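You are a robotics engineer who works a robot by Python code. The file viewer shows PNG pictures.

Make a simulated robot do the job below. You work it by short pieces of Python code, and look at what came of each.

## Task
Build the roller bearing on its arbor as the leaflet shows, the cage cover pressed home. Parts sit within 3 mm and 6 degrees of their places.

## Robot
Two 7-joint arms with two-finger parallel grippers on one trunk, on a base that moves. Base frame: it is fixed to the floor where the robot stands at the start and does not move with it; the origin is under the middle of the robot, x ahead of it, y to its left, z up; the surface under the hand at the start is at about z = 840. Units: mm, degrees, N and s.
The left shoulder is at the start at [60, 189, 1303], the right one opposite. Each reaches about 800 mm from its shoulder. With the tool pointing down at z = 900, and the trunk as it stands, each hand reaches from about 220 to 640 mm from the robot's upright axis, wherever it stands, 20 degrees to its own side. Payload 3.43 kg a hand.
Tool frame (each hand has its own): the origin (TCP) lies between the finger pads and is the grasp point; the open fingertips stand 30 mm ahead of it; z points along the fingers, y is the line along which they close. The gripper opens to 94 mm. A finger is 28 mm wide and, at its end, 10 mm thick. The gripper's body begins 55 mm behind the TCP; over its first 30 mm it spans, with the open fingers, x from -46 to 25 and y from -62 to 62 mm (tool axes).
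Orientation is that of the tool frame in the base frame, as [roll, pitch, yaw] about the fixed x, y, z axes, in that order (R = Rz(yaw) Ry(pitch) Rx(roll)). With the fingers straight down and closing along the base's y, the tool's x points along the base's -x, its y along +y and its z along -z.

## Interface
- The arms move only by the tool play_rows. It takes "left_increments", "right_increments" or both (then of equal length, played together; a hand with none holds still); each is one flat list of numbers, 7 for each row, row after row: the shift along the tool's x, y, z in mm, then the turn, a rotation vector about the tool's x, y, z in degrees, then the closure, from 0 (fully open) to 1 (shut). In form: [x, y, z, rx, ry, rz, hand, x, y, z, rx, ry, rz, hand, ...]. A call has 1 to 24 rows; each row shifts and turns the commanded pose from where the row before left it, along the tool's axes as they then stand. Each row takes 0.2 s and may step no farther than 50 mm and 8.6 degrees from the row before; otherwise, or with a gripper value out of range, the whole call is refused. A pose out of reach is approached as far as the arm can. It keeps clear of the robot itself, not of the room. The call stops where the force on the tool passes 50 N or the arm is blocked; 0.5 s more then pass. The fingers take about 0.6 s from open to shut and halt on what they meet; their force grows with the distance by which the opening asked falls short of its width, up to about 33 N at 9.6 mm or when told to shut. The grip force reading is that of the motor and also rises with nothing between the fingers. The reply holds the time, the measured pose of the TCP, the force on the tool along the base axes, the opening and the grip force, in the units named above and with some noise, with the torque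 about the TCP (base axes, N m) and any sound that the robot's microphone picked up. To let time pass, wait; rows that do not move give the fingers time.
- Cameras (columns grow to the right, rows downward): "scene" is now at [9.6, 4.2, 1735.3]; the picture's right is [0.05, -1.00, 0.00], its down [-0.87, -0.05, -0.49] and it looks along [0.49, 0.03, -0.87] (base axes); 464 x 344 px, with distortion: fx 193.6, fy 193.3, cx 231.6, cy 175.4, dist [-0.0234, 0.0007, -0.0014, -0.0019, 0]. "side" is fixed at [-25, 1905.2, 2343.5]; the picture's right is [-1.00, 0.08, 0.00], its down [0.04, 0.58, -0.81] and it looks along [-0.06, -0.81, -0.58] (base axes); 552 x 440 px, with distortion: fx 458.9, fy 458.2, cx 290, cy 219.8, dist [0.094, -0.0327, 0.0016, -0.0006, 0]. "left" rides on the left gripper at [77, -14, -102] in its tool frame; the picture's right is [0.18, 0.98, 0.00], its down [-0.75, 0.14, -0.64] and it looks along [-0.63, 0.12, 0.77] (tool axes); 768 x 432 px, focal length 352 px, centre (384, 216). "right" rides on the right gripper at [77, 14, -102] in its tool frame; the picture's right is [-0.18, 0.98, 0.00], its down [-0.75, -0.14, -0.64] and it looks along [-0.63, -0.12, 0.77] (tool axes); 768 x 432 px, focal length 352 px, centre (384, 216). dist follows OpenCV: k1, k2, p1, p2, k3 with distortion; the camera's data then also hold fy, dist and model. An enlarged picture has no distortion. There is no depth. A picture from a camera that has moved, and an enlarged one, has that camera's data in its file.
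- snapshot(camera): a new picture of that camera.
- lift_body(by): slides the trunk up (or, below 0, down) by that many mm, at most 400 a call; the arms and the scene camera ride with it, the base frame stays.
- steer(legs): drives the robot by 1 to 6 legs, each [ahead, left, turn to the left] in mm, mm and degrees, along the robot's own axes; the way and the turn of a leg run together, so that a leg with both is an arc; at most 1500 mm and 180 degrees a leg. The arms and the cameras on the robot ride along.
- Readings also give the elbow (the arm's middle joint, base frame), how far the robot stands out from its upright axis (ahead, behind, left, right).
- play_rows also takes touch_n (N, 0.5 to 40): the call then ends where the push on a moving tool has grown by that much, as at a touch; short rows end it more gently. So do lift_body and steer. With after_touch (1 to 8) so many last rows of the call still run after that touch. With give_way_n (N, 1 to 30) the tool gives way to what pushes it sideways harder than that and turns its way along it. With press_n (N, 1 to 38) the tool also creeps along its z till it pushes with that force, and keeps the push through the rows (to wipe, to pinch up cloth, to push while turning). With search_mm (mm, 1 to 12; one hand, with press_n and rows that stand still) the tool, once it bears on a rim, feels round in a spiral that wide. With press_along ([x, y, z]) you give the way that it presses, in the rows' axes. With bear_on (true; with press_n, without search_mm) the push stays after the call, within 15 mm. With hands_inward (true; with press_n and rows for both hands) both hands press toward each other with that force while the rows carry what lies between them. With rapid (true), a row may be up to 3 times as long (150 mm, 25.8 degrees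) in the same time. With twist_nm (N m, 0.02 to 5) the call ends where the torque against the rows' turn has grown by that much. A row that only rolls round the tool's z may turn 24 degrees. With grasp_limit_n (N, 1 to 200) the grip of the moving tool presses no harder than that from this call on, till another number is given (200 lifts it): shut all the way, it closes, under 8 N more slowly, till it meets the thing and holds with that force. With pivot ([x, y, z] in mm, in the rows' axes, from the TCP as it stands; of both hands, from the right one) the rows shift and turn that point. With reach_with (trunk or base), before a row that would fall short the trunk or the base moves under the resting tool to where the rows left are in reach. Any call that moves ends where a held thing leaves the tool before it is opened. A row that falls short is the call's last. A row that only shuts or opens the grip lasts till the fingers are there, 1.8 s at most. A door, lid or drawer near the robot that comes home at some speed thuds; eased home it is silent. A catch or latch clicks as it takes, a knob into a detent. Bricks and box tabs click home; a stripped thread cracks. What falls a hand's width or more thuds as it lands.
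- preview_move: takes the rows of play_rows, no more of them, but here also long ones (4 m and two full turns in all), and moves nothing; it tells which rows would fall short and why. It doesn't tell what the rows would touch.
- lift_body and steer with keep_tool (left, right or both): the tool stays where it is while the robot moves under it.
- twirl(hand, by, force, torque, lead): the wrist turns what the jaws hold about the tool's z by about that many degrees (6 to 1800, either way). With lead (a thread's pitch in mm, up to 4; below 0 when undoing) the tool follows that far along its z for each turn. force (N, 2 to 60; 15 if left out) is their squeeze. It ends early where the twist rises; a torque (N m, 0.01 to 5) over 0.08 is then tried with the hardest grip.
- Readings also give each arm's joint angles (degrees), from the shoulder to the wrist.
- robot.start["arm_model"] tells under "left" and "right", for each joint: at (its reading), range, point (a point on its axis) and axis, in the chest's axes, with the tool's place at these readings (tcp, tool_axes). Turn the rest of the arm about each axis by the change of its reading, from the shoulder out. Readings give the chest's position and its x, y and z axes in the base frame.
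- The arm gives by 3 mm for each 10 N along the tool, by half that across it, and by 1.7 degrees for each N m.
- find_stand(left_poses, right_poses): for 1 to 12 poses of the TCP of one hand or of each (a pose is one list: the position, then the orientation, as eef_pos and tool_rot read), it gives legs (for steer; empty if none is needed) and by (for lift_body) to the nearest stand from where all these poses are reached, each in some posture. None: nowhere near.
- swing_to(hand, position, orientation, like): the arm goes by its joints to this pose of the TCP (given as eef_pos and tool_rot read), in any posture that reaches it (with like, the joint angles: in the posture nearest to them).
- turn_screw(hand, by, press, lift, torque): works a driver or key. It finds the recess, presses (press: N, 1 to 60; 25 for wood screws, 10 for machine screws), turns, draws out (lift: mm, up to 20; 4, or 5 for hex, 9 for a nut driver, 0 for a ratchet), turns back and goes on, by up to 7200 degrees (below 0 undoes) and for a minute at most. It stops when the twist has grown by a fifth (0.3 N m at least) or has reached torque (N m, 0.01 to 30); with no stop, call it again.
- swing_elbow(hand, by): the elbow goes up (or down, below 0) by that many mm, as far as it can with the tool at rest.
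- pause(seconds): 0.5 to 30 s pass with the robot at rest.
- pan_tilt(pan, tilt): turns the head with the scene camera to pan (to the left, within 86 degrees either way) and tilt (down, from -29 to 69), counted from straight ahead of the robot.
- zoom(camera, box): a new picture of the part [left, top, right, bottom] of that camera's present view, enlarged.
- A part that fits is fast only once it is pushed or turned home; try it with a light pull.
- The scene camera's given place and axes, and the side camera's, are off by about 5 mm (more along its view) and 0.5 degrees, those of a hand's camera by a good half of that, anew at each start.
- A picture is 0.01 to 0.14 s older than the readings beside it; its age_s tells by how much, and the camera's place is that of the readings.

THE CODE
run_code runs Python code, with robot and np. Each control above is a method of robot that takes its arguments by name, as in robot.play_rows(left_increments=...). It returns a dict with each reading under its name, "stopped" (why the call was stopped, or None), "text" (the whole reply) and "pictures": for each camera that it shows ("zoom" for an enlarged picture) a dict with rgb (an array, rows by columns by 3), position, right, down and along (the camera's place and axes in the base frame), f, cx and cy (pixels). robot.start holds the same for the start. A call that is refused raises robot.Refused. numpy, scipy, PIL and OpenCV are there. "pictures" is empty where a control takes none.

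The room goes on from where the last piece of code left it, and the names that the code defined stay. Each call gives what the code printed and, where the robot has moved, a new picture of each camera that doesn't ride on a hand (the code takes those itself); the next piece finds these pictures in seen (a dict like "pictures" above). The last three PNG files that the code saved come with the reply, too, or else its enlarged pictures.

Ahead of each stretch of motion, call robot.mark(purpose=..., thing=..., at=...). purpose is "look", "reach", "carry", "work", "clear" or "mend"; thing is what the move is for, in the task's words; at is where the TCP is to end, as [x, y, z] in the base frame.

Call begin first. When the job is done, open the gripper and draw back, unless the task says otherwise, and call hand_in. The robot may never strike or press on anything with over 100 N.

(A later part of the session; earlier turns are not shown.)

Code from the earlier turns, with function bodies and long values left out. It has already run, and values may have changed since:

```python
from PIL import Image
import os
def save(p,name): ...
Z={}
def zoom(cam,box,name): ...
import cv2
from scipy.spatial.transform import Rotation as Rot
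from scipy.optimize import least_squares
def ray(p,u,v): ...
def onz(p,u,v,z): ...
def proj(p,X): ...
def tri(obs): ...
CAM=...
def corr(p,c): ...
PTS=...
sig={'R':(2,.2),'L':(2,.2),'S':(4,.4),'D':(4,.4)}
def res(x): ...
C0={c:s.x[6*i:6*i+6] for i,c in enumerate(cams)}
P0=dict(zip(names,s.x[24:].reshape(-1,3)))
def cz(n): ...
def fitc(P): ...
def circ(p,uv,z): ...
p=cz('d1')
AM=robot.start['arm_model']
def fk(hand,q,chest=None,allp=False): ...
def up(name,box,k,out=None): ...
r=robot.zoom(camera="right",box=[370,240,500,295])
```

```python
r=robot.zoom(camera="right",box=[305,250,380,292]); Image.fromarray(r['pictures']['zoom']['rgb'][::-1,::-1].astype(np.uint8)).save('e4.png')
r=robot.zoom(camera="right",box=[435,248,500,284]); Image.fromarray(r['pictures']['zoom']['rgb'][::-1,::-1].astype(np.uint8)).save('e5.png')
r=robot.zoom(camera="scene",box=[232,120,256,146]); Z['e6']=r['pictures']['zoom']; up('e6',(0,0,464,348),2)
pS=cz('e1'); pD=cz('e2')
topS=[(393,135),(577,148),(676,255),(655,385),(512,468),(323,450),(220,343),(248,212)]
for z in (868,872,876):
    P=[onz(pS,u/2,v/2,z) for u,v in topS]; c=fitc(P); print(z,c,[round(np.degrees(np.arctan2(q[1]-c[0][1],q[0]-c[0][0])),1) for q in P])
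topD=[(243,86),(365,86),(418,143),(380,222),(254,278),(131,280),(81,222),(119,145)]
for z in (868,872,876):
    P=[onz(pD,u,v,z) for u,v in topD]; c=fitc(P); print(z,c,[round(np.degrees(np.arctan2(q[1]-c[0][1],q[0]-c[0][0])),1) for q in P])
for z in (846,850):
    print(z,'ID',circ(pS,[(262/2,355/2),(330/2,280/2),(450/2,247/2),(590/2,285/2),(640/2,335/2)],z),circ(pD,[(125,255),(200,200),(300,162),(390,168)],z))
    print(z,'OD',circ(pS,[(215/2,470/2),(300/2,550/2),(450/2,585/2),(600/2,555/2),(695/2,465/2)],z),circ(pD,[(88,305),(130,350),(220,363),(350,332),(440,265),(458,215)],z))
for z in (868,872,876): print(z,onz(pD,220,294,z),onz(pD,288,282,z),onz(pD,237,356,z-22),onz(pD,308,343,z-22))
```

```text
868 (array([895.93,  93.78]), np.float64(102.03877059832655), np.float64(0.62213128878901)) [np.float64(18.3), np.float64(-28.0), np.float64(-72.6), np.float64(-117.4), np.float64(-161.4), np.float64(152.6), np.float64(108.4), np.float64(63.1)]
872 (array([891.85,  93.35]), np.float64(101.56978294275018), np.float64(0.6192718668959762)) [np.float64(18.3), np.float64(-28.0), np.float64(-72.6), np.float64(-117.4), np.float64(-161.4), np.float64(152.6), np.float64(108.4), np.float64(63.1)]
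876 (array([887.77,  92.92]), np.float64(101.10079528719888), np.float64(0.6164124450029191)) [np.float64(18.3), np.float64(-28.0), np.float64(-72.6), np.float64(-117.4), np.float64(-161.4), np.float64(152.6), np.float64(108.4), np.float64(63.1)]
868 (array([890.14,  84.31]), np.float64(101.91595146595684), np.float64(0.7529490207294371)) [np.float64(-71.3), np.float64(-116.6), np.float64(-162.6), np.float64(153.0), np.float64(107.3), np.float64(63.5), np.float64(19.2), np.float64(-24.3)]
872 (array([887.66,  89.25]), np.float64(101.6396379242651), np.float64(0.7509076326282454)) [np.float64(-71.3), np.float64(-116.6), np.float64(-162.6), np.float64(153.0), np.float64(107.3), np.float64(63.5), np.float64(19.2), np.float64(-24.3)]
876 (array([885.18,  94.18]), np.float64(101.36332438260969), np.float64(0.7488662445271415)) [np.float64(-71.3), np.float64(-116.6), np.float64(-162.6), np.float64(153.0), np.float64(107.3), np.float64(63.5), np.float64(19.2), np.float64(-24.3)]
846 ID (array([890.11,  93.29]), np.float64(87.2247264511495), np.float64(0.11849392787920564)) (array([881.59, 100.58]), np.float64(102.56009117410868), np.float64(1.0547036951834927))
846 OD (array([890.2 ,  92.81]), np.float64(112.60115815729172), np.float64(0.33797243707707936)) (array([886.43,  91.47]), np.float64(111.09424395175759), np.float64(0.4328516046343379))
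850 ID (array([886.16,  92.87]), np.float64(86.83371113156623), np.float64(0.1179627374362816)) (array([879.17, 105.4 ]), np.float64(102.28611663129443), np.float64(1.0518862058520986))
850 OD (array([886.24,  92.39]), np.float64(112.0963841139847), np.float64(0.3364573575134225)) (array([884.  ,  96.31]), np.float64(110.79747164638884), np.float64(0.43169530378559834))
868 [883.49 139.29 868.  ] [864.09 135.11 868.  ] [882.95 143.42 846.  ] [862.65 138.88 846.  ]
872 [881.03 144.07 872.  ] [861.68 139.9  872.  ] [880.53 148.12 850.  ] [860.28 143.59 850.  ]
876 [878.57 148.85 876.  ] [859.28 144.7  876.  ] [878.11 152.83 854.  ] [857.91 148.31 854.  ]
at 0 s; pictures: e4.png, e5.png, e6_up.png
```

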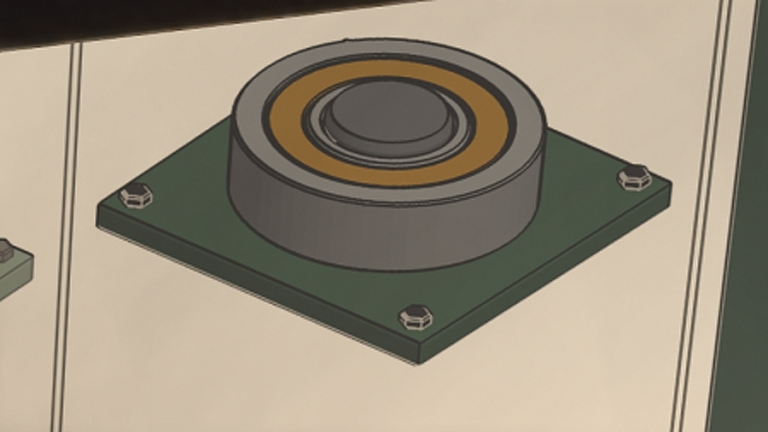

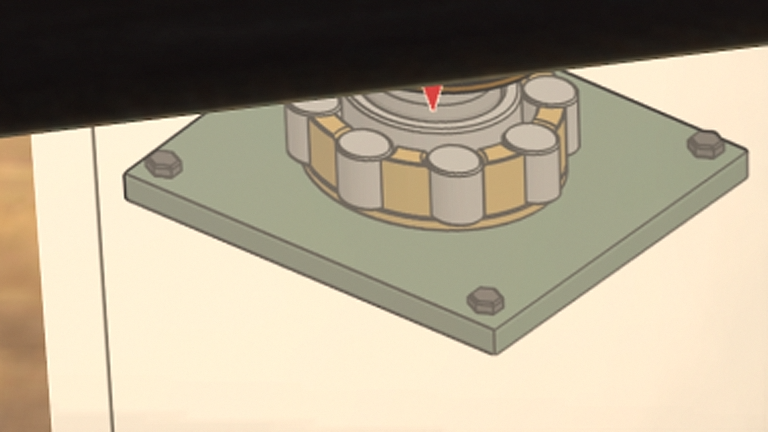

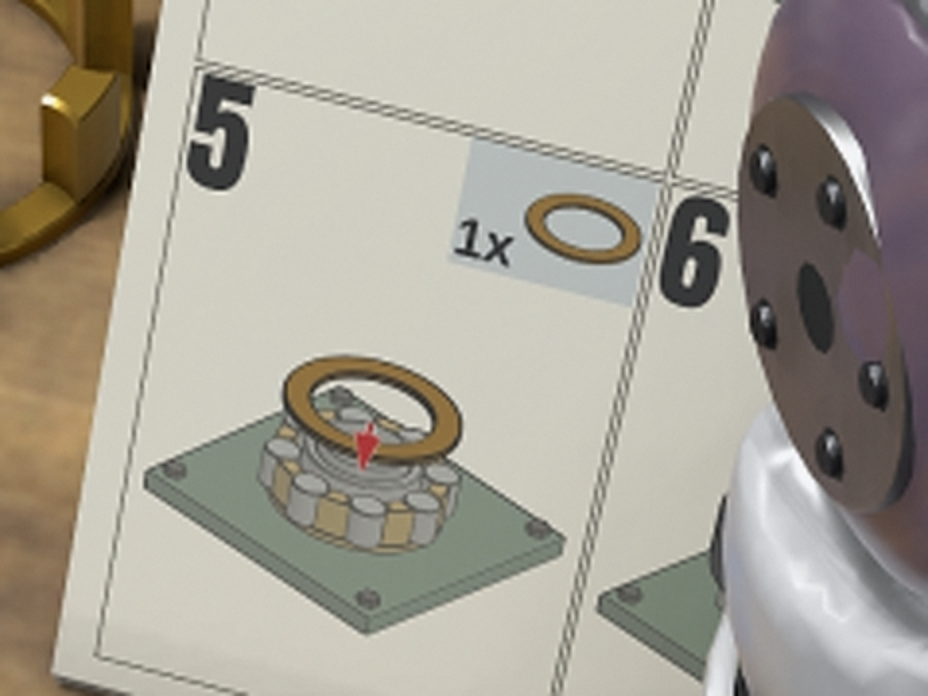

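```python
zoom("scene",[150,180,250,245],'f1'); CAM['f1']='S'
zoom("side",[190,215,270,330],'f2'); CAM['f2']='D'
zoom("left",[370,0,600,130],'f3'); CAM['f3']='L'
```

```text
f1 4.61 times; it has an f, cx and cy of its own (348, 464, 3)
f2 3.87 times; it has an f, cx and cy of its own (443, 552, 3)
f3 3.32 times; it has an f, cx and cy of its own (432, 768, 3)
at 0 s; pictures: f1.png, f2.png, f3.png
```

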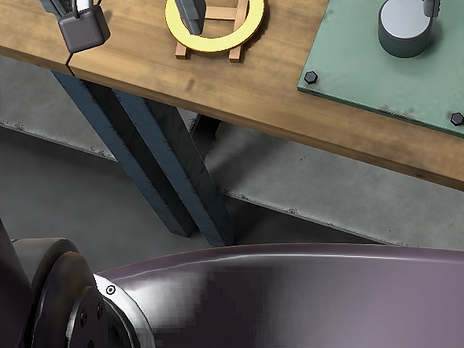

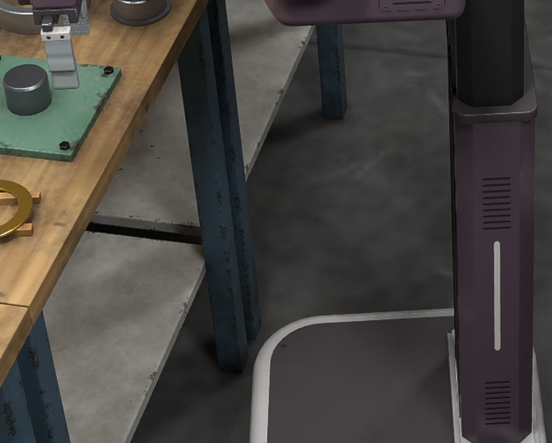

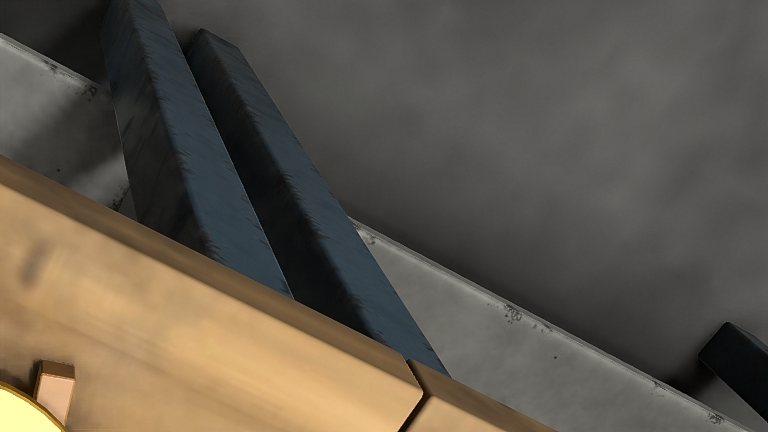

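```python
th=np.radians(-14.4); nv=np.array([np.cos(th),np.sin(th),0]); tv=np.array([-np.sin(th),np.cos(th),0])
for z in (150,200,250,300):
    print(z,[round(float(onz(cz(n),u,v,z)@nv)) for n,u,v in [('f1',240,197),('f1',380,242),('f3',0,35),('f3',500,300),('f2',200,275),('f2',135,420)]])
print('legs',[(round(float(q@nv)),round(float(q@tv))) for q in [onz(cz('f1'),232,246,0),onz(cz('f1'),192,236,0),onz(cz('f2'),244,371,0),onz(cz('f2'),262,330,0)]])
# arm model with joints -> numeric IK (5 effective dof + redundancy)
def ik(hand,pos,R,chest_pos,heading,q0,w=0.02):
    Rc=Rot.from_euler('z',heading,degrees=True).as_matrix(); m=AM[hand]; rg=np.array(m['range'])
    pl=Rc.T@(np.array(pos)-chest_pos); Rl=Rc.T@R
    def f(q):
        p_,R_=fk(hand,q); return np.r_[p_-pl,np.degrees(Rot.from_matrix(R_@Rl.T).as_rotvec())*5,w*(q-q0)]
    s=least_squares(f,np.clip(q0,rg[:,0]+1.01,rg[:,1]-1.01),bounds=(rg[:,0]+1,rg[:,1]-1)); return s.x,np.linalg.norm(s.fun[:6])
def TR(az,lean=0,side=0):
    # az: azimuth of tool -x (the way the hand faces); lean>0: fingers point forward along az
    return (Rot.from_euler('z',az,degrees=True)*Rot.from_euler('y',-lean,degrees=True)*Rot.from_euler('x',side,degrees=True)).as_matrix()@np.diag([-1.,1,-1])
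print(TR(0),TR(0,20)[:,2])
qL=np.array(robot.start['left_joint angles']); qR=np.array(robot.start['right_joint angles'])
cg=np.array([886.5,92.8,0])
for n0 in (110,130):
  O=n0*nv+100*tv
  for dz in (0,-80,-150):
    ch=O+[0,0,1303+dz]
    for lean in (0,10,20,30):
        a=np.radians(153); R=TR(-27,lean); tip=cg+54*np.array([np.cos(a),np.sin(a),0])+[0,0,857]
        q,e=ik('left',tip-30*R[:,2],R,ch,-14.4,qL); q2,e2=ik('left',[769,162,895],TR(-14,0),ch,-14.4,qL)
        print(n0,dz,lean,q,round(e,1),'| far roller',round(e2,1),q2[3].round())
```

```text
150 [411, 408, 398, 398, 427, 426]
200 [398, 395, 390, 390, 406, 405]
250 [385, 382, 381, 381, 385, 384]
300 [373, 370, 373, 373, 364, 363]
legs [(354, 397), (349, 479), (338, -234), (335, -336)]
[[-1.  0.  0.]
 [ 0.  1.  0.]
 [ 0.  0. -1.]] [ 0.34  0.   -0.94]
110 0 0 [  3.14 107.25 -12.32  25.38   0.03  54.   -15.75] 47.9 | far roller 0.1 41.0
110 0 10 [  4.22 110.8  -12.29  19.7    3.69  50.49 -18.83] 17.8 | far roller 0.1 41.0
110 0 20 [   6.03  100.91  -12.13   45.91 -163.    -26.58  147.23] 8.2 | far roller 0.1 41.0
110 0 30 [   6.78   95.19   -7.46   57.   -124.79  -11.68  108.42] 0.2 | far roller 0.1 41.0
110 -80 0 [  3.14  94.   -12.31  39.11   0.03  54.   -15.75] 36.8 | far roller 0.0 53.0
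110 -80 10 [  4.24  97.22 -10.32  29.6    3.59  54.   -18.7 ] 0.4 | far roller 0.0 53.0
110 -80 20 [  5.46  78.98   4.45  49.9   12.97  28.28 -28.49] 0.0 | far roller 0.0 53.0
110 -80 30 [   6.78   80.18   -6.19   70.85 -124.39  -11.62  108.01] 0.2 | far roller 0.0 53.0
110 -150 0 [  3.14  82.85 -12.31  49.69   0.03  54.   -15.75] 38.1 | far roller 0.0 58.0
110 -150 10 [  4.24  80.8   -3.5   39.75   3.61  53.49 -18.75] 0.1 | far roller 0.0 58.0
110 -150 20 [  5.46  67.75   5.88  56.51  11.78  31.39 -27.13] 0.0 | far roller 0.0 58.0
110 -150 30 [  6.77  55.82  24.69  56.63  34.18  17.19 -49.9 ] 0.0 | far roller 0.0 58.0
130 0 0 [  3.24 106.56 -12.31  27.72   0.03  54.   -15.86] 32.8 | far roller 0.0 50.0
130 0 10 [  4.39 110.66 -11.95  20.3    3.74  51.35 -19.07] 1.9 | far roller 0.0 50.0
130 0 20 [   5.69   93.85   -5.49   51.81 -163.    -21.68  146.9 ] 0.2 | far roller 0.0 50.0
130 0 30 [  7.05  91.54  -6.59  65.69 -95.05  -9.73  77.95] 0.2 | far roller 0.0 50.0
130 -80 0 [  3.24  92.64 -12.29  42.34   0.03  54.   -15.86] 23.1 | far roller 0.0 60.0
130 -80 10 [  4.39  83.91  -0.39  43.71   4.27  43.35 -19.85] 0.0 | far roller 0.0 60.0
130 -80 20 [  5.67  72.82   9.36  56.53  15.91  23.09 -31.92] 0.0 | far roller 0.0 60.0
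130 -80 30 [   7.06   77.31   -5.84   78.22 -100.46   -9.86   83.44] 0.2 | far roller 0.0 60.0
130 -150 0 [  3.25  81.17 -12.3   53.22   0.03  54.   -15.86] 25.6 | far roller 0.0 65.0
130 -150 10 [  4.39  72.34   1.54  50.62   4.07  46.07 -19.57] 0.0 | far roller 0.0 65.0
130 -150 20 [  5.67  62.21   9.81  62.86  13.8   26.79 -29.6 ] 0.0 | far roller 0.0 65.0
130 -150 30 [  7.05  47.99  36.24  54.71  38.06  15.85 -54.17] 0.0 | far roller 0.0 65.0
at 0 s; pictures: none, as the robot has not moved
```

```python
ST={}
def upd(r):
    for k,v in r.items():
        if k not in('pictures','text'): ST[k]=v
    return r
upd(robot.start)
def pose(h): return np.array(ST[h+'_eef_pos'],float),Rot.from_euler('xyz',ST[h+'_tool_rot'],degrees=True).as_matrix()
robot.mark(purpose="reach",thing="inner ring",at=[343,-236,887])
r=upd(robot.steer(legs=[[128.8,86.4,-14.4]])); print(r['text'])
Z['L1']=robot.snapshot(camera="left")['pictures']['left']; Z['R1']=robot.snapshot(camera="right")['pictures']['right']
if not r['stopped']:
    r=upd(robot.lift_body(by=-80)); print(r['text'])
Z['L2']=robot.snapshot(camera="left")['pictures']['left']; Z['R2']=robot.snapshot(camera="right")['pictures']['right']
save(Z['L1'],'l1.png');save(Z['R1'],'r1.png');save(Z['R2'],'r2.png')
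```

```text
clock: 2.0
left_eef_pos: [534.5, 189.2, 1120.0]
left_tool_rot: [-179.9, -0.1, 165.5]
left_wrist_force: [-0.9, -0.9, 0.2]
left_ft_torque: [0.01, -0.03, -0.04]
left_width: 93.9
left_finger_force: 0.0
left_joint angles: [5.1, 12.1, 25.7, 119.6, 0.0, 22.6, -5.2]
left_elbow: [395.5, 211.1, 1560.3]
right_eef_pos: [447.9, -90.7, 1191.9]
right_tool_rot: [-179.8, -0.2, 165.5]
right_wrist_force: [-0.8, 0.0, 0.0]
right_ft_torque: [0.01, -0.04, -0.01]
right_width: 94.1
right_finger_force: 0.0
right_joint angles: [-21.4, 7.4, 14.6, 121.6, 0.0, 36.6, 21.4]
right_elbow: [257.9, -116.6, 1597.8]
trunk travel left (down, up): [-875.0, 115.0]
robot x, y, heading: [136.3, 65.2, -14.5]
stands out: [401.0, 251.0, 278.0, 273.0]
chest position: [139.2, 69.0, 1303.4]
chest axes: [[0.9682, -0.25, -0.0017], [0.25, 0.9682, -0.0006], [0.0018, 0.0001, 1.0]]
head pan, tilt: [3.0, 60.6]
clock: 3.5
left_eef_pos: [533.9, 187.8, 1041.5]
left_tool_rot: [-180.0, -0.1, 165.5]
left_wrist_force: [-0.1, 0.5, -0.1]
left_ft_torque: [0.0, -0.01, -0.02]
left_width: 93.9
left_finger_force: 0.0
left_joint angles: [5.0, 12.0, 26.0, 119.3, 0.0, 22.7, -5.0]
left_elbow: [397.0, 209.6, 1484.2]
right_eef_pos: [447.4, -91.5, 1113.3]
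right_tool_rot: [-179.9, -0.1, 165.5]
right_wrist_force: [0.6, -0.4, 0.2]
right_ft_torque: [0.02, 0.02, -0.05]
right_width: 94.1
right_finger_force: 0.1
right_joint angles: [-21.3, 7.4, 14.7, 121.4, 0.0, 36.5, 21.3]
right_elbow: [257.8, -115.5, 1516.6]
trunk travel left (down, up): [-795.0, 195.0]
robot x, y, heading: [136.2, 65.2, -14.5]
stands out: [400.0, 251.0, 277.0, 273.0]
chest position: [138.5, 70.0, 1224.3]
chest axes: [[0.9682, -0.25, -0.0007], [0.25, 0.9682, -0.0003], [0.0007, 0.0001, 1.0]]
head pan, tilt: [3.0, 60.6]
at 4 s; pictures: scene, side, l1.png, r1.png, r2.png
```

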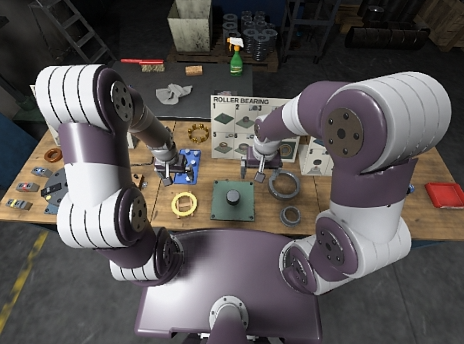

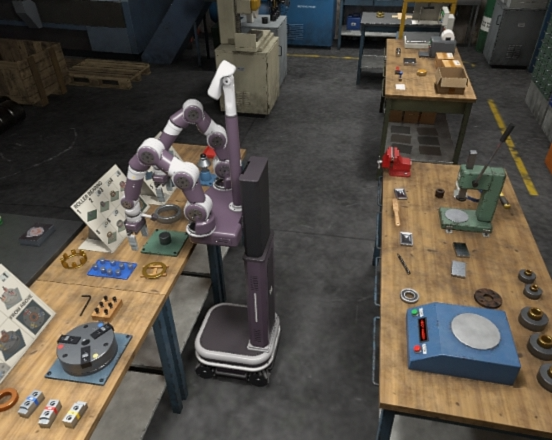

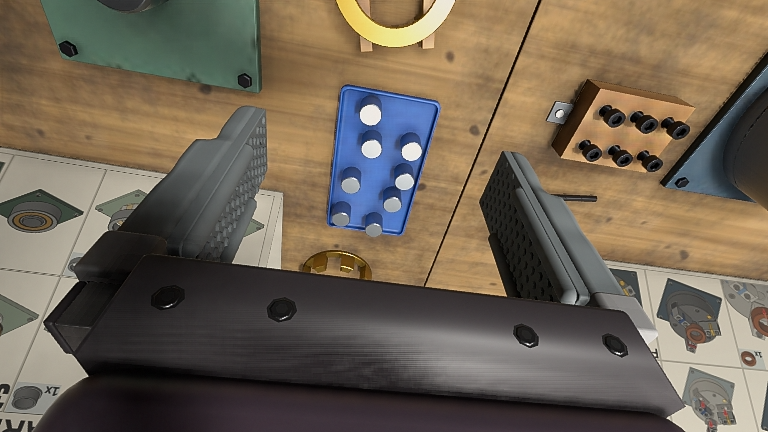

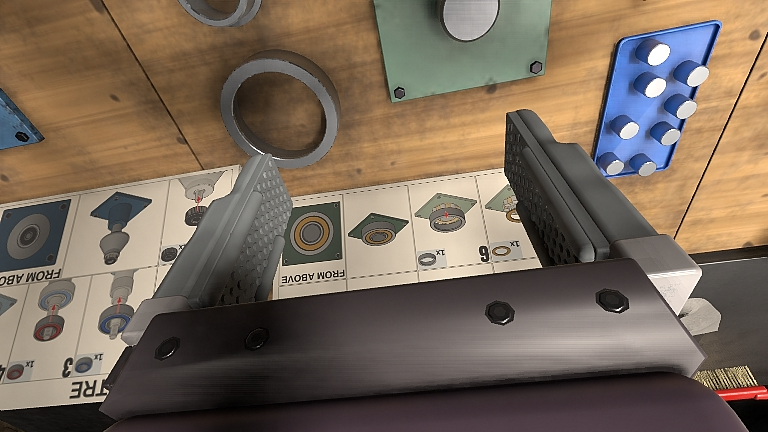

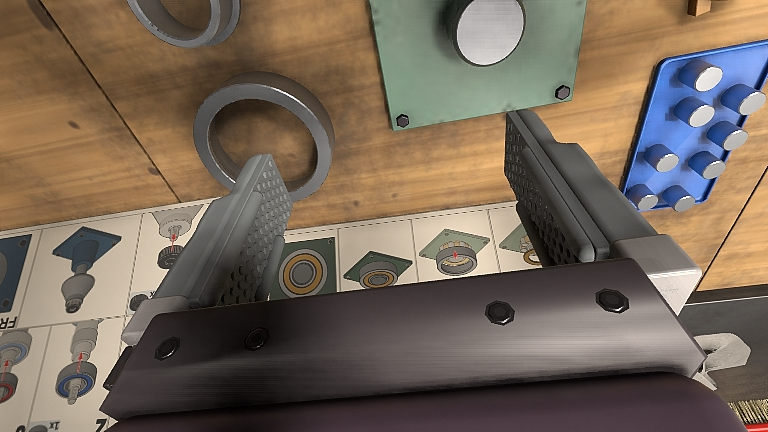

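```python
zoom("right",[360,0,610,140],'g1'); CAM['g1']='R'
zoom("right",[600,40,768,220],'g2'); CAM['g2']='R'
zoom("left",[290,40,480,220],'g3'); CAM['g3']='L'
for n in('L1','L2'):CAM[n]='L'
for n in('R1','R2'):CAM[n]='R'
```

```text
g1 3.07 times; it has an f, cx and cy of its own (432, 768, 3)
g2 2.40 times; it has an f, cx and cy of its own (432, 768, 3)
g3 2.40 times; it has an f, cx and cy of its own (432, 768, 3)
at 4 s; pictures: g1.png, g2.png, g3.png
```

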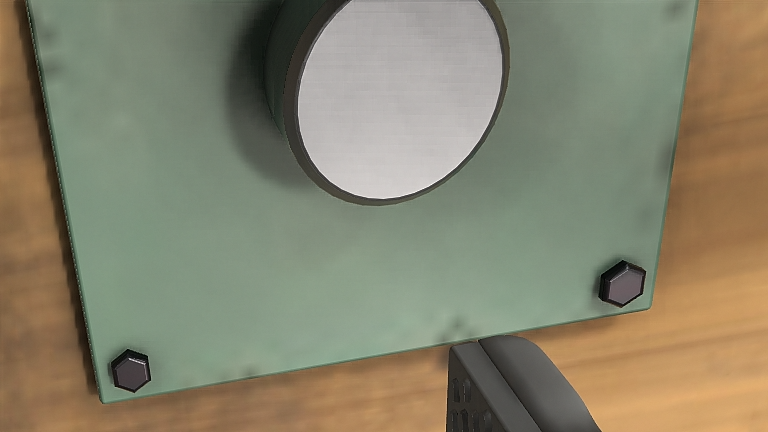

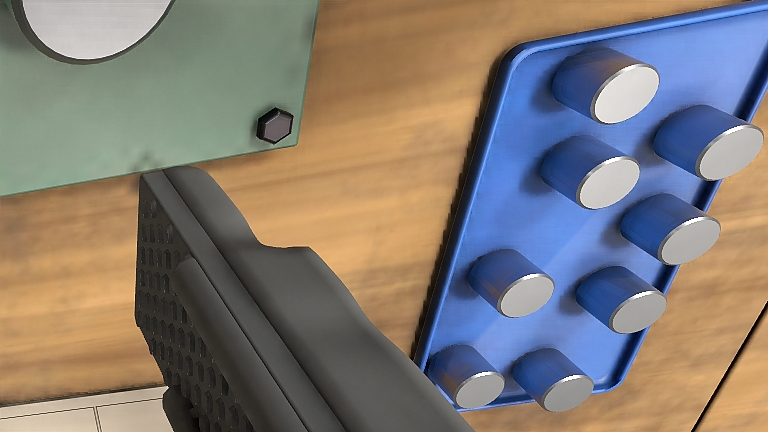

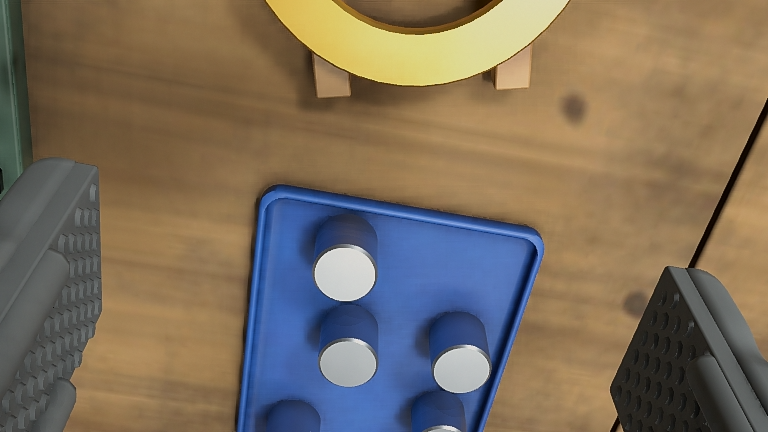

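```python
from scipy.ndimage import map_coordinates, gaussian_filter
def camR(p): return np.array([p['right'],p['down'],p['along']],float).T
def corr(p,c,d=None):
    # c: mount error in the camera's own axes; d: small error of this pose (base axes)
    Rw=camR(p); q=dict(p); pos=np.array(p['position'],float)+Rw@c[:3]
    Rn=Rw@Rot.from_rotvec(np.radians(c[3:6])).as_matrix()
    if d is not None: pos=pos+d[:3]; Rn=Rot.from_rotvec(np.radians(d[3:6])).as_matrix()@Rn
    q['position']=pos; q['right'],q['down'],q['along']=Rn.T
    return q
# zoomed pictures keep the camera's axes, so one correction serves all
Cw=dict(C0); C0={}
for c,n in (('R','R0'),('L','L0'),('S','b1'),('D','s0')):
    Rw=camR(Z[n]); C0[c]=np.r_[Rw.T@Cw[c][:3],Rw.T@Cw[c][3:]]
def ring(c,r,z,a): return np.c_[c[0]+r*np.cos(a),c[1]+r*np.sin(a),np.full(len(a),z)]
def edges(p,c,r,z,w=2.0,N=48,arc=None,first=False,thr=6,sign=0):
    img=gaussian_filter(np.asarray(p['rgb'],float),(0.7,0.7,0)); H,W=img.shape[:2]; out=[]
    A=np.linspace(0,2*np.pi,N,endpoint=False) if arc is None else np.radians(np.linspace(arc[0],arc[1],N))
    for a in A:
        u0=proj(p,ring(c,r-w,z,np.array([a])))[0]; u1=proj(p,ring(c,r+w,z,np.array([a])))[0]
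        L=np.linalg.norm(u1-u0); n=max(int(L*4),8); s=np.linspace(0,1,n); U=u0+np.outer(s,u1-u0)
        if U.min()<2 or U[:,0].max()>W-3 or U[:,1].max()>H-3: continue
        pr=np.stack([map_coordinates(img[...,k],[U[:,1],U[:,0]],order=1) for k in range(3)],1)
        gg=np.gradient(pr,axis=0)*n/L; g=np.linalg.norm(gg,axis=1)
        if sign: g=g*(np.sign(gg.sum(1))==sign)
        g=gaussian_filter(g,1.5); i=int(np.argmax(g))
        if first:
            for j in range(1,n-1):
                if g[j]>max(thr,0.3*g.max()) and g[j]>=g[j-1] and g[j]>=g[j+1]: i=j;break
        if g[i]<thr or i in(0,n-1): continue
        out.append(U[i])
    return np.array(out)
def backz(p,U,z):
    U=np.atleast_2d(U); d=np.array(p['along'])+np.outer((U[:,0]-p['cx'])/p['f'],p['right'])+np.outer((U[:,1]-p['cy'])/p['f'],p['down'])
    return np.array(p['position'])+d*((z-p['position'][2])/d[:,2])[:,None]
def rfit(p,U,z,c,r,fixr=False):
    P=backz(p,U,z)[:,:2]
    s=least_squares(lambda x:np.linalg.norm(P-x[:2],axis=1)-(r if fixr else x[2]),[c[0],c[1],r],loss='cauchy',f_scale=0.15)
    return s.x[:2],s.x[2],np.abs(s.fun)<0.35
def track(p,c,r,z,w=3,it=3,**k):
    for i in range(it):
        U=edges(p,c,r,z,w=w if i==0 else min(w,1.2),**k)
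        if len(U)<8: return None
        c,r,ok=rfit(p,U,z,c,r)
    return c,r,U[ok]
def draw(p,name,circs=(),pts=(),k=1,lines=()):
    im=cv2.resize(np.asarray(p['rgb']).astype(np.uint8),None,fx=k,fy=k,interpolation=cv2.INTER_CUBIC).copy()
    for c,r,z in circs:
        for u in proj(p,ring(c,r,z,np.linspace(0,2*np.pi,72,endpoint=False))):
            if np.abs(u).max()<5000: cv2.circle(im,tuple(int(round(x)) for x in (u+.5)*k-.5),1,(255,0,0),-1)
    for u in pts: cv2.circle(im,tuple(int(round(x)) for x in (np.array(u)+.5)*k-.5),1,(0,255,0),-1)
    for a,b in lines:
        u=proj(p,np.array([a,b])); cv2.line(im,tuple(int(x) for x in u[0]*k),tuple(int(x) for x in u[1]*k),(0,255,255),1)
    Image.fromarray(im).save(name)
EO=[] # (picture, circle name, edge points)
man={'g2':{'r1':(625,94),'r2':(609,184),'r3':(729,152),'r4':(690,241),'r5':(527,296),'r6':(638,313),'r7':(568,393),'r8':(479,390)},
'g3':{'r1':(345,274),'r2':(348,364),'r3':(462,371)},'a3':{'r1':(312,311),'r2':(304,354),'r3':(370,367)},
'L1':{'r1':(370,114),'r2':(371,149),'r3':(411,152),'r4':(403,182),'r5':(350,186),'r6':(392,205),'r7':(373,229),'r8':(340,219)},
'R1':{'r1':(658,54),'r2':(654,87),'r3':(697,75),'r4':(686,109),'r5':(628,129),'r6':(670,135),'r7':(647,168),'r8':(615,167)}}
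for n in man:
    pts=[]
    for k,(u,v) in man[n].items():
        c=onz(cz(n),u,v,873.8); t=track(cz(n),c,10.3,873.8,w=2,first=True)
        if t is None: print(n,k,'none');continue
        print(n,k,t[0],round(t[1],2),len(t[2])); EO.append((n,k,t[2])); pts+=list(t[2])
    if n=='g2': draw(Z[n],'o1.png',pts=pts)
for n,uv in (('a2',(371,281)),('c4',(304,273)),('g1',(400,85)),('R1',(470,10))):
    c=onz(cz(n),*uv,902); t=track(cz(n),c,26.6,902,w=2,first=True); print(n,t[0],t[1],len(t[2])); EO.append((n,'arb',t[2]))
    if n in('c4','g1'): draw(Z[n],'o_'+n+'.png',pts=t[2])
```

```text
g2 r1 [609.48 172.27] 10.93 48
g2 r2 [649.36 169.92] 10.93 48
g2 r3 [655.33 214.17] 10.94 43
g2 r4 [695.73 205.32] 10.93 44
g2 r5 [696.86 140.76] 10.93 48
g2 r6 [729.51 189.22] 10.91 46
g2 r7 [770.74 162.46] 10.98 44
g2 r8 [749.39 121.59] 10.98 41
g3 r1 [608.54 171.86] 10.91 47
g3 r2 [648.17 169.47] 10.9 48
g3 r3 [654.15 213.64] 10.94 47
a3 r1 [609.24 171.66] 11.01 46
a3 r2 [649.06 169.26] 10.94 38
a3 r3 [655.22 213.94] 11.17 34
L1 r1 [608.56 172.5 ] 11.07 39
L1 r2 [648.18 170.13] 10.91 35
L1 r3 [654.17 214.59] 11.3 34
L1 r4 [694.69 205.57] 11.21 31
L1 r5 [695.33 140.97] 11.0 29
L1 r6 [728.18 189.32] 10.98 31
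L1 r7 [768.24 162.85] 11.07 15
L1 r8 [747.17 121.35] 11.07 20
R1 r1 [606.03 169.7 ] 10.95 36
R1 r2 [645.65 167.48] 10.91 32
R1 r3 [650.59 211.53] 11.43 14
R1 r4 [691.64 202.47] 10.86 28
R1 r5 [692.75 137.91] 10.83 19
R1 r6 [723.16 186.52] 10.36 12
R1 r7 [764.71 159.34] 10.8 14
R1 r8 [745.03 119.17] 11.02 16
a2 [469.54 -11.05] 26.271720657433793 39
c4 [470.46 -11.44] 26.608454361368942 35
g1 [471.05 -10.34] 26.175227497891917 37
R1 [468.41 -12.24] 26.234903799621996 28
at 4 s; pictures: o1.png, o_c4.png, o_g1.png
```

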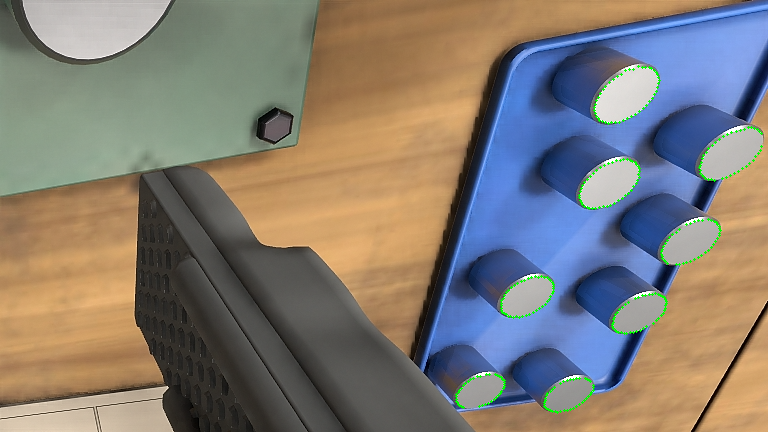

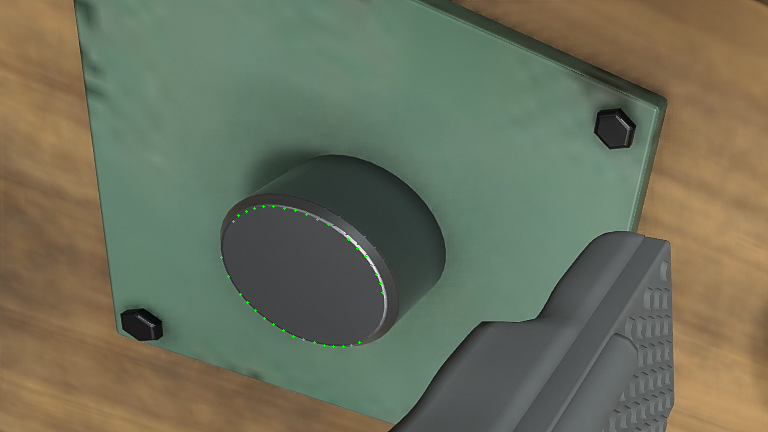

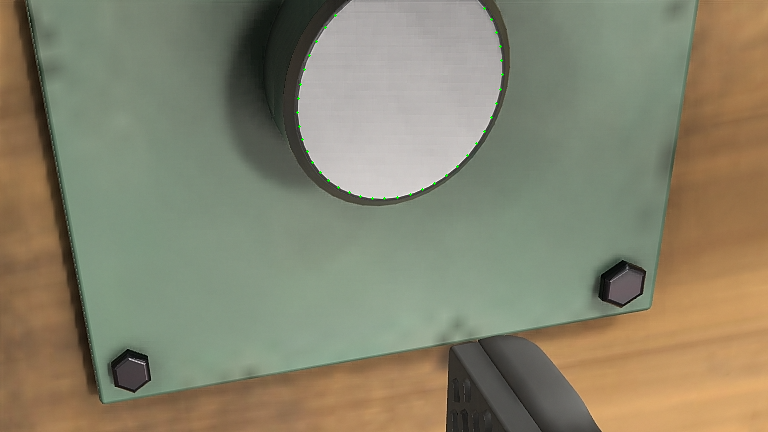

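```python
def grid(p,name,k=1):
    im=np.asarray(p['rgb']).astype(float); im=(255*(im/255)**0.7).astype(np.uint8)
    Image.fromarray(im).save(name)
def tool2px(h,p,X):
    pos,R=pose(h); return proj(p,pos+np.atleast_2d(X)@R.T)
a=zoom("right",[220,140,320,230],'h1'); b=zoom("right",[470,100,570,190],'h2')
im=np.hstack([a['rgb'][:,184:584],b['rgb'][:,184:584]]).astype(float); Image.fromarray((255*(im/255)**0.7).astype(np.uint8)).save('hr.png')
print(tool2px('right',a,[[14,-47,30],[-14,-47,30]])-[184,0],tool2px('right',b,[[14,47,30],[-14,47,30]])+[216,0])
a=zoom("left",[200,100,300,200],'h3'); b=zoom("left",[455,135,555,225],'h4')
im=np.hstack([a['rgb'][:,184:584],b['rgb'][:,184:584]]).astype(float); Image.fromarray((255*(im/255)**0.7).astype(np.uint8)).save('hl.png')
print(tool2px('left',a,[[14,-47,30],[-14,-47,30]])-[184,0],tool2px('left',b,[[14,47,30],[-14,47,30]])+[216,0])
for n in('h1','h2','h3','h4'): os.remove(n+'.png')
```

```text
h1 4.80 times; it has an f, cx and cy of its own (432, 768, 3)
h2 4.80 times; it has an f, cx and cy of its own (432, 768, 3)
[[188.8   50.17]
 [300.68 299.31]] [[485.45  54.01]
 [479.65 342.32]]
h3 4.32 times; it has an f, cx and cy of its own (432, 768, 3)
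h4 4.80 times; it has an f, cx and cy of its own (432, 768, 3)
[[298.89  67.81]
 [302.76 324.48]] [[579.49  97.15]
 [466.68 342.99]]
at 4 s; pictures: hr.png, hl.png
```

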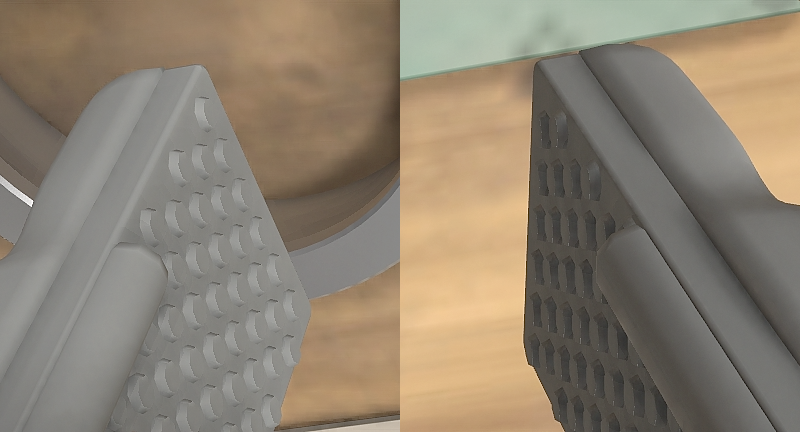

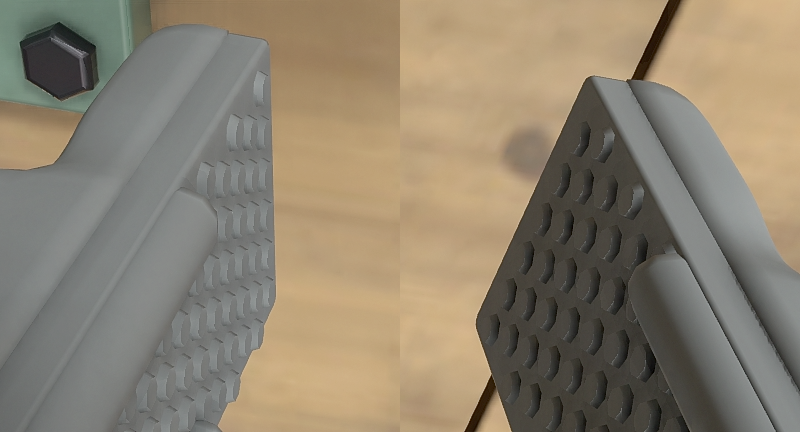

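```python
POSE={}
for n in CAM:
    POSE[n]={'L1':'L1','R1':'R1'}.get(n, CAM[n]+('2' if n in('g1','g2','g3','L2','R2') else '0'))
PSIG={'L1':(1,.3),'R1':(1,.3)}
FO=[] # finger corner obs: cam, picture in tool frame, sx, sy, u, v, width
def intool(h,p):
    pos,R=pose(h); q=dict(p); q['position']=R.T@(np.array(p['position'])-pos)
    for k in('right','down','along'): q[k]=R.T@np.array(p[k])
    return q
for c,h,n,sy,off,pts in (('R','right','h1',-1,184,[(203,64),(311,317)]),('R','right','h2',1,-216,[(535,59),(524,358)]),('L','left','h3',-1,184,[(268,38),(276,309)]),('L','left','h4',1,-216,[(590,75),(475,323)])):
    q=intool(h,Z[n]); print(q['position'],q['right'],q['along'])
    for sx,(u,v) in zip((1,-1),pts): FO.append((c,q,sx,sy,u+off,v,ST[h+'_width']))
PTS['FR']+=[('g1',131,372),('R1',399,93),('L1',68,49)]; PTS['FL']+=[('g1',624,285),('g2',277,126),('R1',537,68),('L1',244,80)]
PT2={k:PTS[k] for k in('NL','NR','FL','FR')}
CIR={k:[*P0[k][:2]] for k in P0 if k[0]=='r' and len(k)==2}; CIR['arb']=[470,-11]
GRP={k:'rol' for k in CIR}; GRP['arb']='arb'
GP={'rol':[10.93,873.8],'arb':[26.3,902.]}
def bundle(verbose=True):
    global C0,FP,DP
    cams=['R','L','S','D']; pk=list(PT2); ck=list(CIR); gk=list(GP)
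    poses=sorted({POSE[n] for n,_,_ in EO}|{POSE[o[0]] for k in pk for o in PT2[k]})
    x0=np.r_[np.concatenate([C0[c] for c in cams]),[1.5,14,30],np.concatenate([P0[k] for k in pk]),np.concatenate([CIR[k] for k in ck]),np.concatenate([GP[k] for k in gk]),np.zeros(6*len(poses))]
    def un(x):
        i=0;C={}
        for c in cams: C[c]=x[i:i+6];i+=6
        F=x[i:i+3];i+=3;P={}
        for k in pk: P[k]=x[i:i+3];i+=3
        CI={}
        for k in ck: CI[k]=x[i:i+2];i+=2
        G={}
        for k in gk: G[k]=x[i:i+2];i+=2
        D={}
        for k in poses: D[k]=x[i:i+6];i+=6
        return C,F,P,CI,G,D
    def res(x):
        C,F,P,CI,G,D=un(x); out=[]; cache={}
        def pc(n):
            if n not in cache: cache[n]=corr(Z[n],C[CAM[n]],D[POSE[n]])
            return cache[n]
        for k in pk:
            for n,u,v in PT2[k]: out.append((proj(pc(n),P[k])[0]-[u,v])/1.0)
        for n,k,U in EO:
            r,z=G[GRP[k]]; out.append((np.linalg.norm(backz(pc(n),U,z)[:,:2]-CI[k],axis=1)-r)/0.4)
        for c,q,sx,sy,u,v,w in FO: out.append((proj(corr(q,C[c]),[sx*F[1],sy*(w/2+F[0]),F[2]])[0]-[u,v])/3)
        out.append((F-[0,14,30])/[2,.7,.7])
        for c in cams: out+= [C[c][:3]/sig[c][0],C[c][3:]/sig[c][1]]
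        for k in poses:
            a,b=PSIG.get(k,(.3,.04)); out+=[D[k][:3]/a,D[k][3:]/b]
        zb=np.array([P[k][2] for k in('NL','NR','FL','FR')]); out.append((zb-zb.mean())/.2)
        return np.concatenate(out)
    s=least_squares(res,x0,loss='soft_l1',x_scale='jac',max_nfev=30)
    C0,FP,P,CI,G,DP=un(s.x); P0.update(P); CIR.update(CI); GP.update(G)
    if verbose:
        print('cost',s.cost,len(s.fun)); print(C0); print('finger',FP); print(P); print(CI); print(G); print(DP)
bundle()
```

```text
[  77.57   14.31 -100.89] [-0.18  0.98 -0.  ] [-0.63 -0.12  0.77]
[  77.57   14.31 -100.89] [-0.18  0.98 -0.  ] [-0.63 -0.12  0.77]
[ 79.12 -15.05 -99.86] [0.19 0.98 0.  ] [-0.63  0.12  0.77]
[ 79.12 -15.05 -99.86] [0.19 0.98 0.  ] [-0.63  0.12  0.77]
cost 152.07350086439104 1305
{'R': array([-2.57, -0.49,  1.32,  0.27, -0.02,  0.18]), 'L': array([0.27, 1.77, 2.7 , 0.1 , 0.2 , 0.17]), 'S': array([ 2.3 , -0.88, -1.69,  0.32,  0.47,  0.16]), 'D': array([-0.6 , -0.32,  0.92, -0.19,  0.05,  0.15])}
finger [ 0.98 14.14 29.86]
{'NL': array([411.56,  87.69, 860.45]), 'NR': array([370.84, -70.02, 860.43]), 'FL': array([569.74,  47.16, 860.41]), 'FR': array([ 528.77, -111.25,  860.35])}
{'r1': array([609.15, 170.35]), 'r2': array([648.79, 167.85]), 'r3': array([655.04, 212.19]), 'r4': array([695.38, 203.06]), 'r5': array([695.92, 138.31]), 'r6': array([728.71, 186.71]), 'r7': array([769.38, 159.66]), 'r8': array([747.93, 118.85]), 'arb': array([469.86, -11.86])}
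{'rol': array([ 10.98, 872.76]), 'arb': array([ 26.26, 901.12])}
{'D0': array([ 0.  , -0.01, -0.  ,  0.  , -0.  , -0.  ]), 'L0': array([ 0.08,  0.06, -0.36,  0.01,  0.02, -0.  ]), 'L1': array([-0.45,  1.17, -1.01, -0.34, -0.11, -0.05]), 'L2': array([-0.32,  0.04,  0.17,  0.  ,  0.01,  0.01]), 'R0': array([ 0.24,  0.09,  0.19,  0.01, -0.13,  0.02]), 'R1': array([ 0.43,  0.2 , -0.48,  0.13, -0.25, -0.12]), 'R2': array([-0.05, -0.46,  0.02, -0.  ,  0.07, -0.04]), 'S0': array([ 0.  , -0.01,  0.01, -0.  , -0.  , -0.  ])}
at 4 s; pictures: none, as the robot has not moved
```

```python
from scipy.spatial.transform import Slerp
CMD={h:pose(h) for h in('left','right')}; GRIP={'left':0.,'right':0.}
def g_of(w): return float(np.clip(1-w/94.,0,1))
def path(h,wps,v=42,w=7.5,blend=35,ease=2,start=None,n=None):
    # wps: (pos, R or None, grip or None); rounded corners, eased ends
    p0,R0=start or CMD[h]; P=[np.array(p0,float)]; Rs=[R0]; G=[GRIP[h]]
    for wp in wps:
        wp=tuple(wp)+(None,)*(3-len(wp)); P.append(np.array(wp[0],float)); Rs.append(Rs[-1] if wp[1] is None else wp[1]); G.append(G[-1] if wp[2] is None else wp[2])
    m=len(P); L=[np.linalg.norm(P[i+1]-P[i]) for i in range(m-1)]
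    sl=Slerp(np.arange(m),Rot.from_matrix(np.array(Rs)))
    def at(s):
        i=min(int(s),m-2); return P[i]+(P[i+1]-P[i])*(s-i)
    S=np.linspace(0,m-1,200*(m-1)+1); X=np.array([at(s) for s in S])
    for i in range(1,m-1):
        if min(L[i-1],L[i])<1e-3: continue
        b=min(blend,.45*L[i-1],.45*L[i]); s0=i-b/L[i-1]; s1=i+b/L[i]; k=(S>=s0)&(S<=s1)
        t=np.where(S[k]<i,.5*(S[k]-s0)/(i-s0),.5+.5*(S[k]-i)/(s1-i))[:,None]
        X[k]=(1-t)**2*at(s0)+2*t*(1-t)*P[i]+t**2*at(s1)
    RR=sl(S); da=np.degrees((RR[:-1].inv()*RR[1:]).magnitude()); dx=np.linalg.norm(np.diff(X,axis=0),axis=1)
    c=np.r_[0,np.cumsum(np.maximum(np.maximum(dx/v,da/w),1e-6))]; T=c[-1]
    N=n or max(1,int(np.ceil(T+ease*.75))); k=np.arange(N); sp=np.minimum(1,np.minimum((k+1)/(ease+1),(N-k)/(ease+1)))
    while n is None and T/sp.sum()>1.08:
        N+=1;k=np.arange(N); sp=np.minimum(1,np.minimum((k+1)/(ease+1),(N-k)/(ease+1)))
    cs=np.cumsum(sp)/sp.sum()*T; ss=np.clip(np.interp(cs,c,S),0,m-1); ss[-1]=m-1
    return [(np.array([np.interp(s,S,X[:,j]) for j in range(3)]),sl(s).as_matrix(),float(np.interp(s,np.arange(m),G))) for s in ss]
def rows(h,tr,start=None):
    p,R=start or CMD[h]; out=[]
    for q,Q,g in tr:
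        out+=list(R.T@(q-p))+list(np.degrees(Rot.from_matrix(R.T@Q).as_rotvec()))+[g]; p,R=q,Q
    return [float(x) for x in out]
def brief(h,r):
    pos,R=pose(h); e=pos-CMD[h][0]; ea=np.degrees(Rot.from_matrix(R@CMD[h][1].T).as_rotvec())
    print(h,'t',ST['clock'],'pos',pos,'err',e,ea,'F',ST[h+'_wrist_force'],'M',ST[h+'_ft_torque'],'w',ST[h+'_width'],'gf',ST[h+'_finger_force'],'q',ST[h+'_joint angles'],'stop',r['stopped'])
    extra=[l for l in r['text'].split('\n') if l.split(':')[0] not in robot.start]
    if extra: print('   ',extra)
def play(trs,quiet=False,**kw):
    N=max(len(t) for t in trs.values()); trs={h:t+[t[-1]]*(N-len(t)) for h,t in trs.items()}
    for i in range(0,N,24):
        r=upd(robot.play_rows(**{h+'_increments':rows(h,t[i:i+24]) for h,t in trs.items()},**kw))
        for h,t in trs.items():
            e=t[i:i+24][-1]; CMD[h]=(e[0],e[1]); GRIP[h]=e[2]
        if r['stopped']: break
    for h in trs:
        if not quiet or r['stopped']: brief(h,r)
        if r['stopped']: CMD[h]=pose(h)
    return r
def move(h,wps,v=42,w=7.5,blend=35,ease=2,**kw): return play({h:path(h,wps,v,w,blend,ease)},**kw)
def hold(h,g=None,n=1,**kw): return play({h:[(CMD[h][0],CMD[h][1],GRIP[h] if g is None else g)]*n},**kw)
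def prev(h,tr): return robot.preview_move(**{h+'_increments':rows(h,tr[:24])})['text']
NP=[0]
def shot(h,name,box=None,same=False):
    p=(robot.zoom(camera=h,box=[int(x) for x in box])['pictures']['zoom'] if box is not None else robot.snapshot(camera=h)['pictures'][h])
    Z[name]=p; CAM[name]={'left':'L','right':'R','scene':'S','side':'D'}[h]; POSE[name]=CAM[name]+str(ST['clock']); save(p,name+'.png'); return p
for z in (878,881,884):
    print(z,circ(cz('c1'),[(211,195),(300,107),(400,140),(465,270),(370,370),(260,315)],z))
print('flange',circ(cz('c1'),[(215,82),(330,14),(450,60),(548,230),(500,350)],850))
AZ=-14.5
tr=path('right',[([343,-236,965],TR(AZ),0)])
print(len(tr),prev('right',tr))
robot.mark(purpose="reach",thing="inner ring",at=[343,-236,886])
r=play({'right':tr})
shot('right','i1'); print(intool('right',Z['i1'])['position'])
```

```text
878 (array([ 342.01, -236.58]), np.float64(59.71039866501967), np.float64(0.2911126651085499))
881 (array([ 341.45, -235.35]), np.float64(59.27747326383104), np.float64(0.28900197634838665))
884 (array([ 340.88, -234.12]), np.float64(58.84454786264876), np.float64(0.28689128758821325))
flange (array([ 341.61, -236.03]), np.float64(86.77659419808845), np.float64(0.3092706531200171))
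8 every row is in reach
right t 6.0 pos [ 342.9 -237.1  963.4] err [-0.1 -1.1 -1.6] [-0.07  0.12  0.  ] F [-1.0, 0.4, -1.1] M [-0.01, -0.01, 0.02] w 94.1 gf 0.1 q [14.4, 13.5, 39.2, 126.5, -4.3, 0.9, -10.1] stop None
    ["right joints allow a turn about the tool's z of: [350.0, -320.0]"]
[  77.55   15.45 -101.89]
at 6 s; pictures: scene, side, i1.png
```

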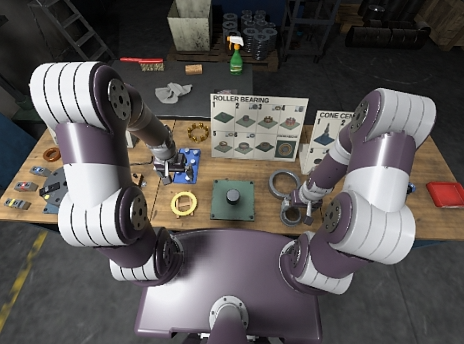

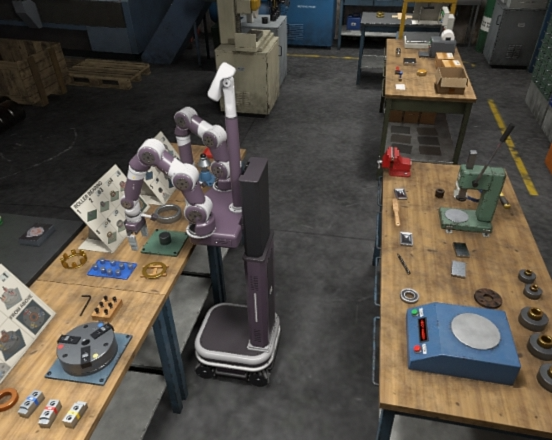

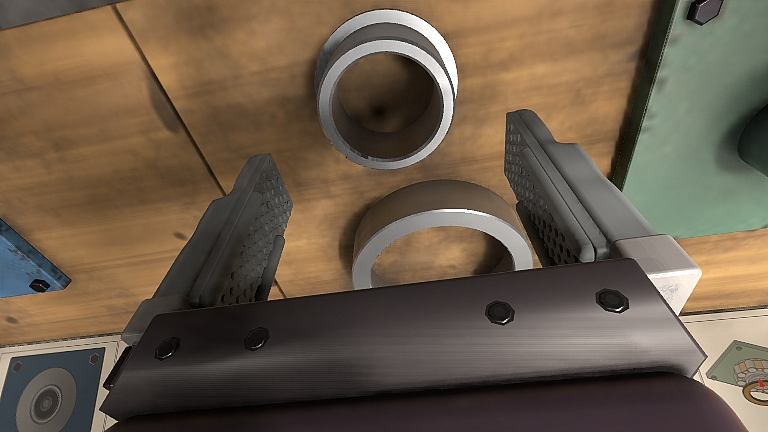

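```python
for i in range(4):
    r=robot.snapshot(camera='right'); p=r['pictures']['right']; print(list(r.keys()),p['position'],np.round(p['along'],4).tolist())
shot('scene','j1',[207,90,262,162]); shot('scene','j2',[252,90,312,162])
up('j1',(60,0,404,348),2);up('j2',(60,0,404,348),2)
im=np.hstack([np.array(Image.open('j1_up.png')),np.array(Image.open('j2_up.png'))]); 
for n in('j1','j2','j1_up','j2_up'): os.remove(n+'.png')
Image.fromarray(im).save('leaf.png')
shot('right','i2',[300,0,470,180])
p=cz('i2')
for z in (879,882,885):
    t=track(p,[341.5,-235.4],30.5,z,w=3); t2=track(cz('c1'),[341.5,-235.4],30.5,z,w=3); print(z,t[0],t[1],len(t[2]),t2[0],t2[1])
draw(p,'i2.png',circs=[([341.5,-235.4],29.6,881),([341.5,-235.4],37.6,881),([341.5,-235.4],43.4,850)])
```

```text
['stopped', 'text', 'taken', 'pictures'] [ 271.9 -202.6 1065.4] [0.581, -0.2729, -0.7668]
['stopped', 'text', 'taken', 'pictures'] [ 271.9 -202.6 1065.4] [0.581, -0.2729, -0.7668]
['stopped', 'text', 'taken', 'pictures'] [ 271.9 -202.6 1065.4] [0.581, -0.2729, -0.7668]
['stopped', 'text', 'taken', 'pictures'] [ 271.9 -202.6 1065.4] [0.581, -0.2729, -0.7668]
879 [ 342.57 -237.07] 30.326327421928035 30 [ 341.85 -236.02] 30.250265716440367
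882 [ 342.45 -237.33] 30.983187062980175 47 [ 341.27 -234.79] 30.02750264900838
885 [ 341.27 -236.8 ] 30.47226596054609 47 [ 340.69 -233.56] 29.811027543738042
at 6 s; pictures: leaf.png, i2.png
```

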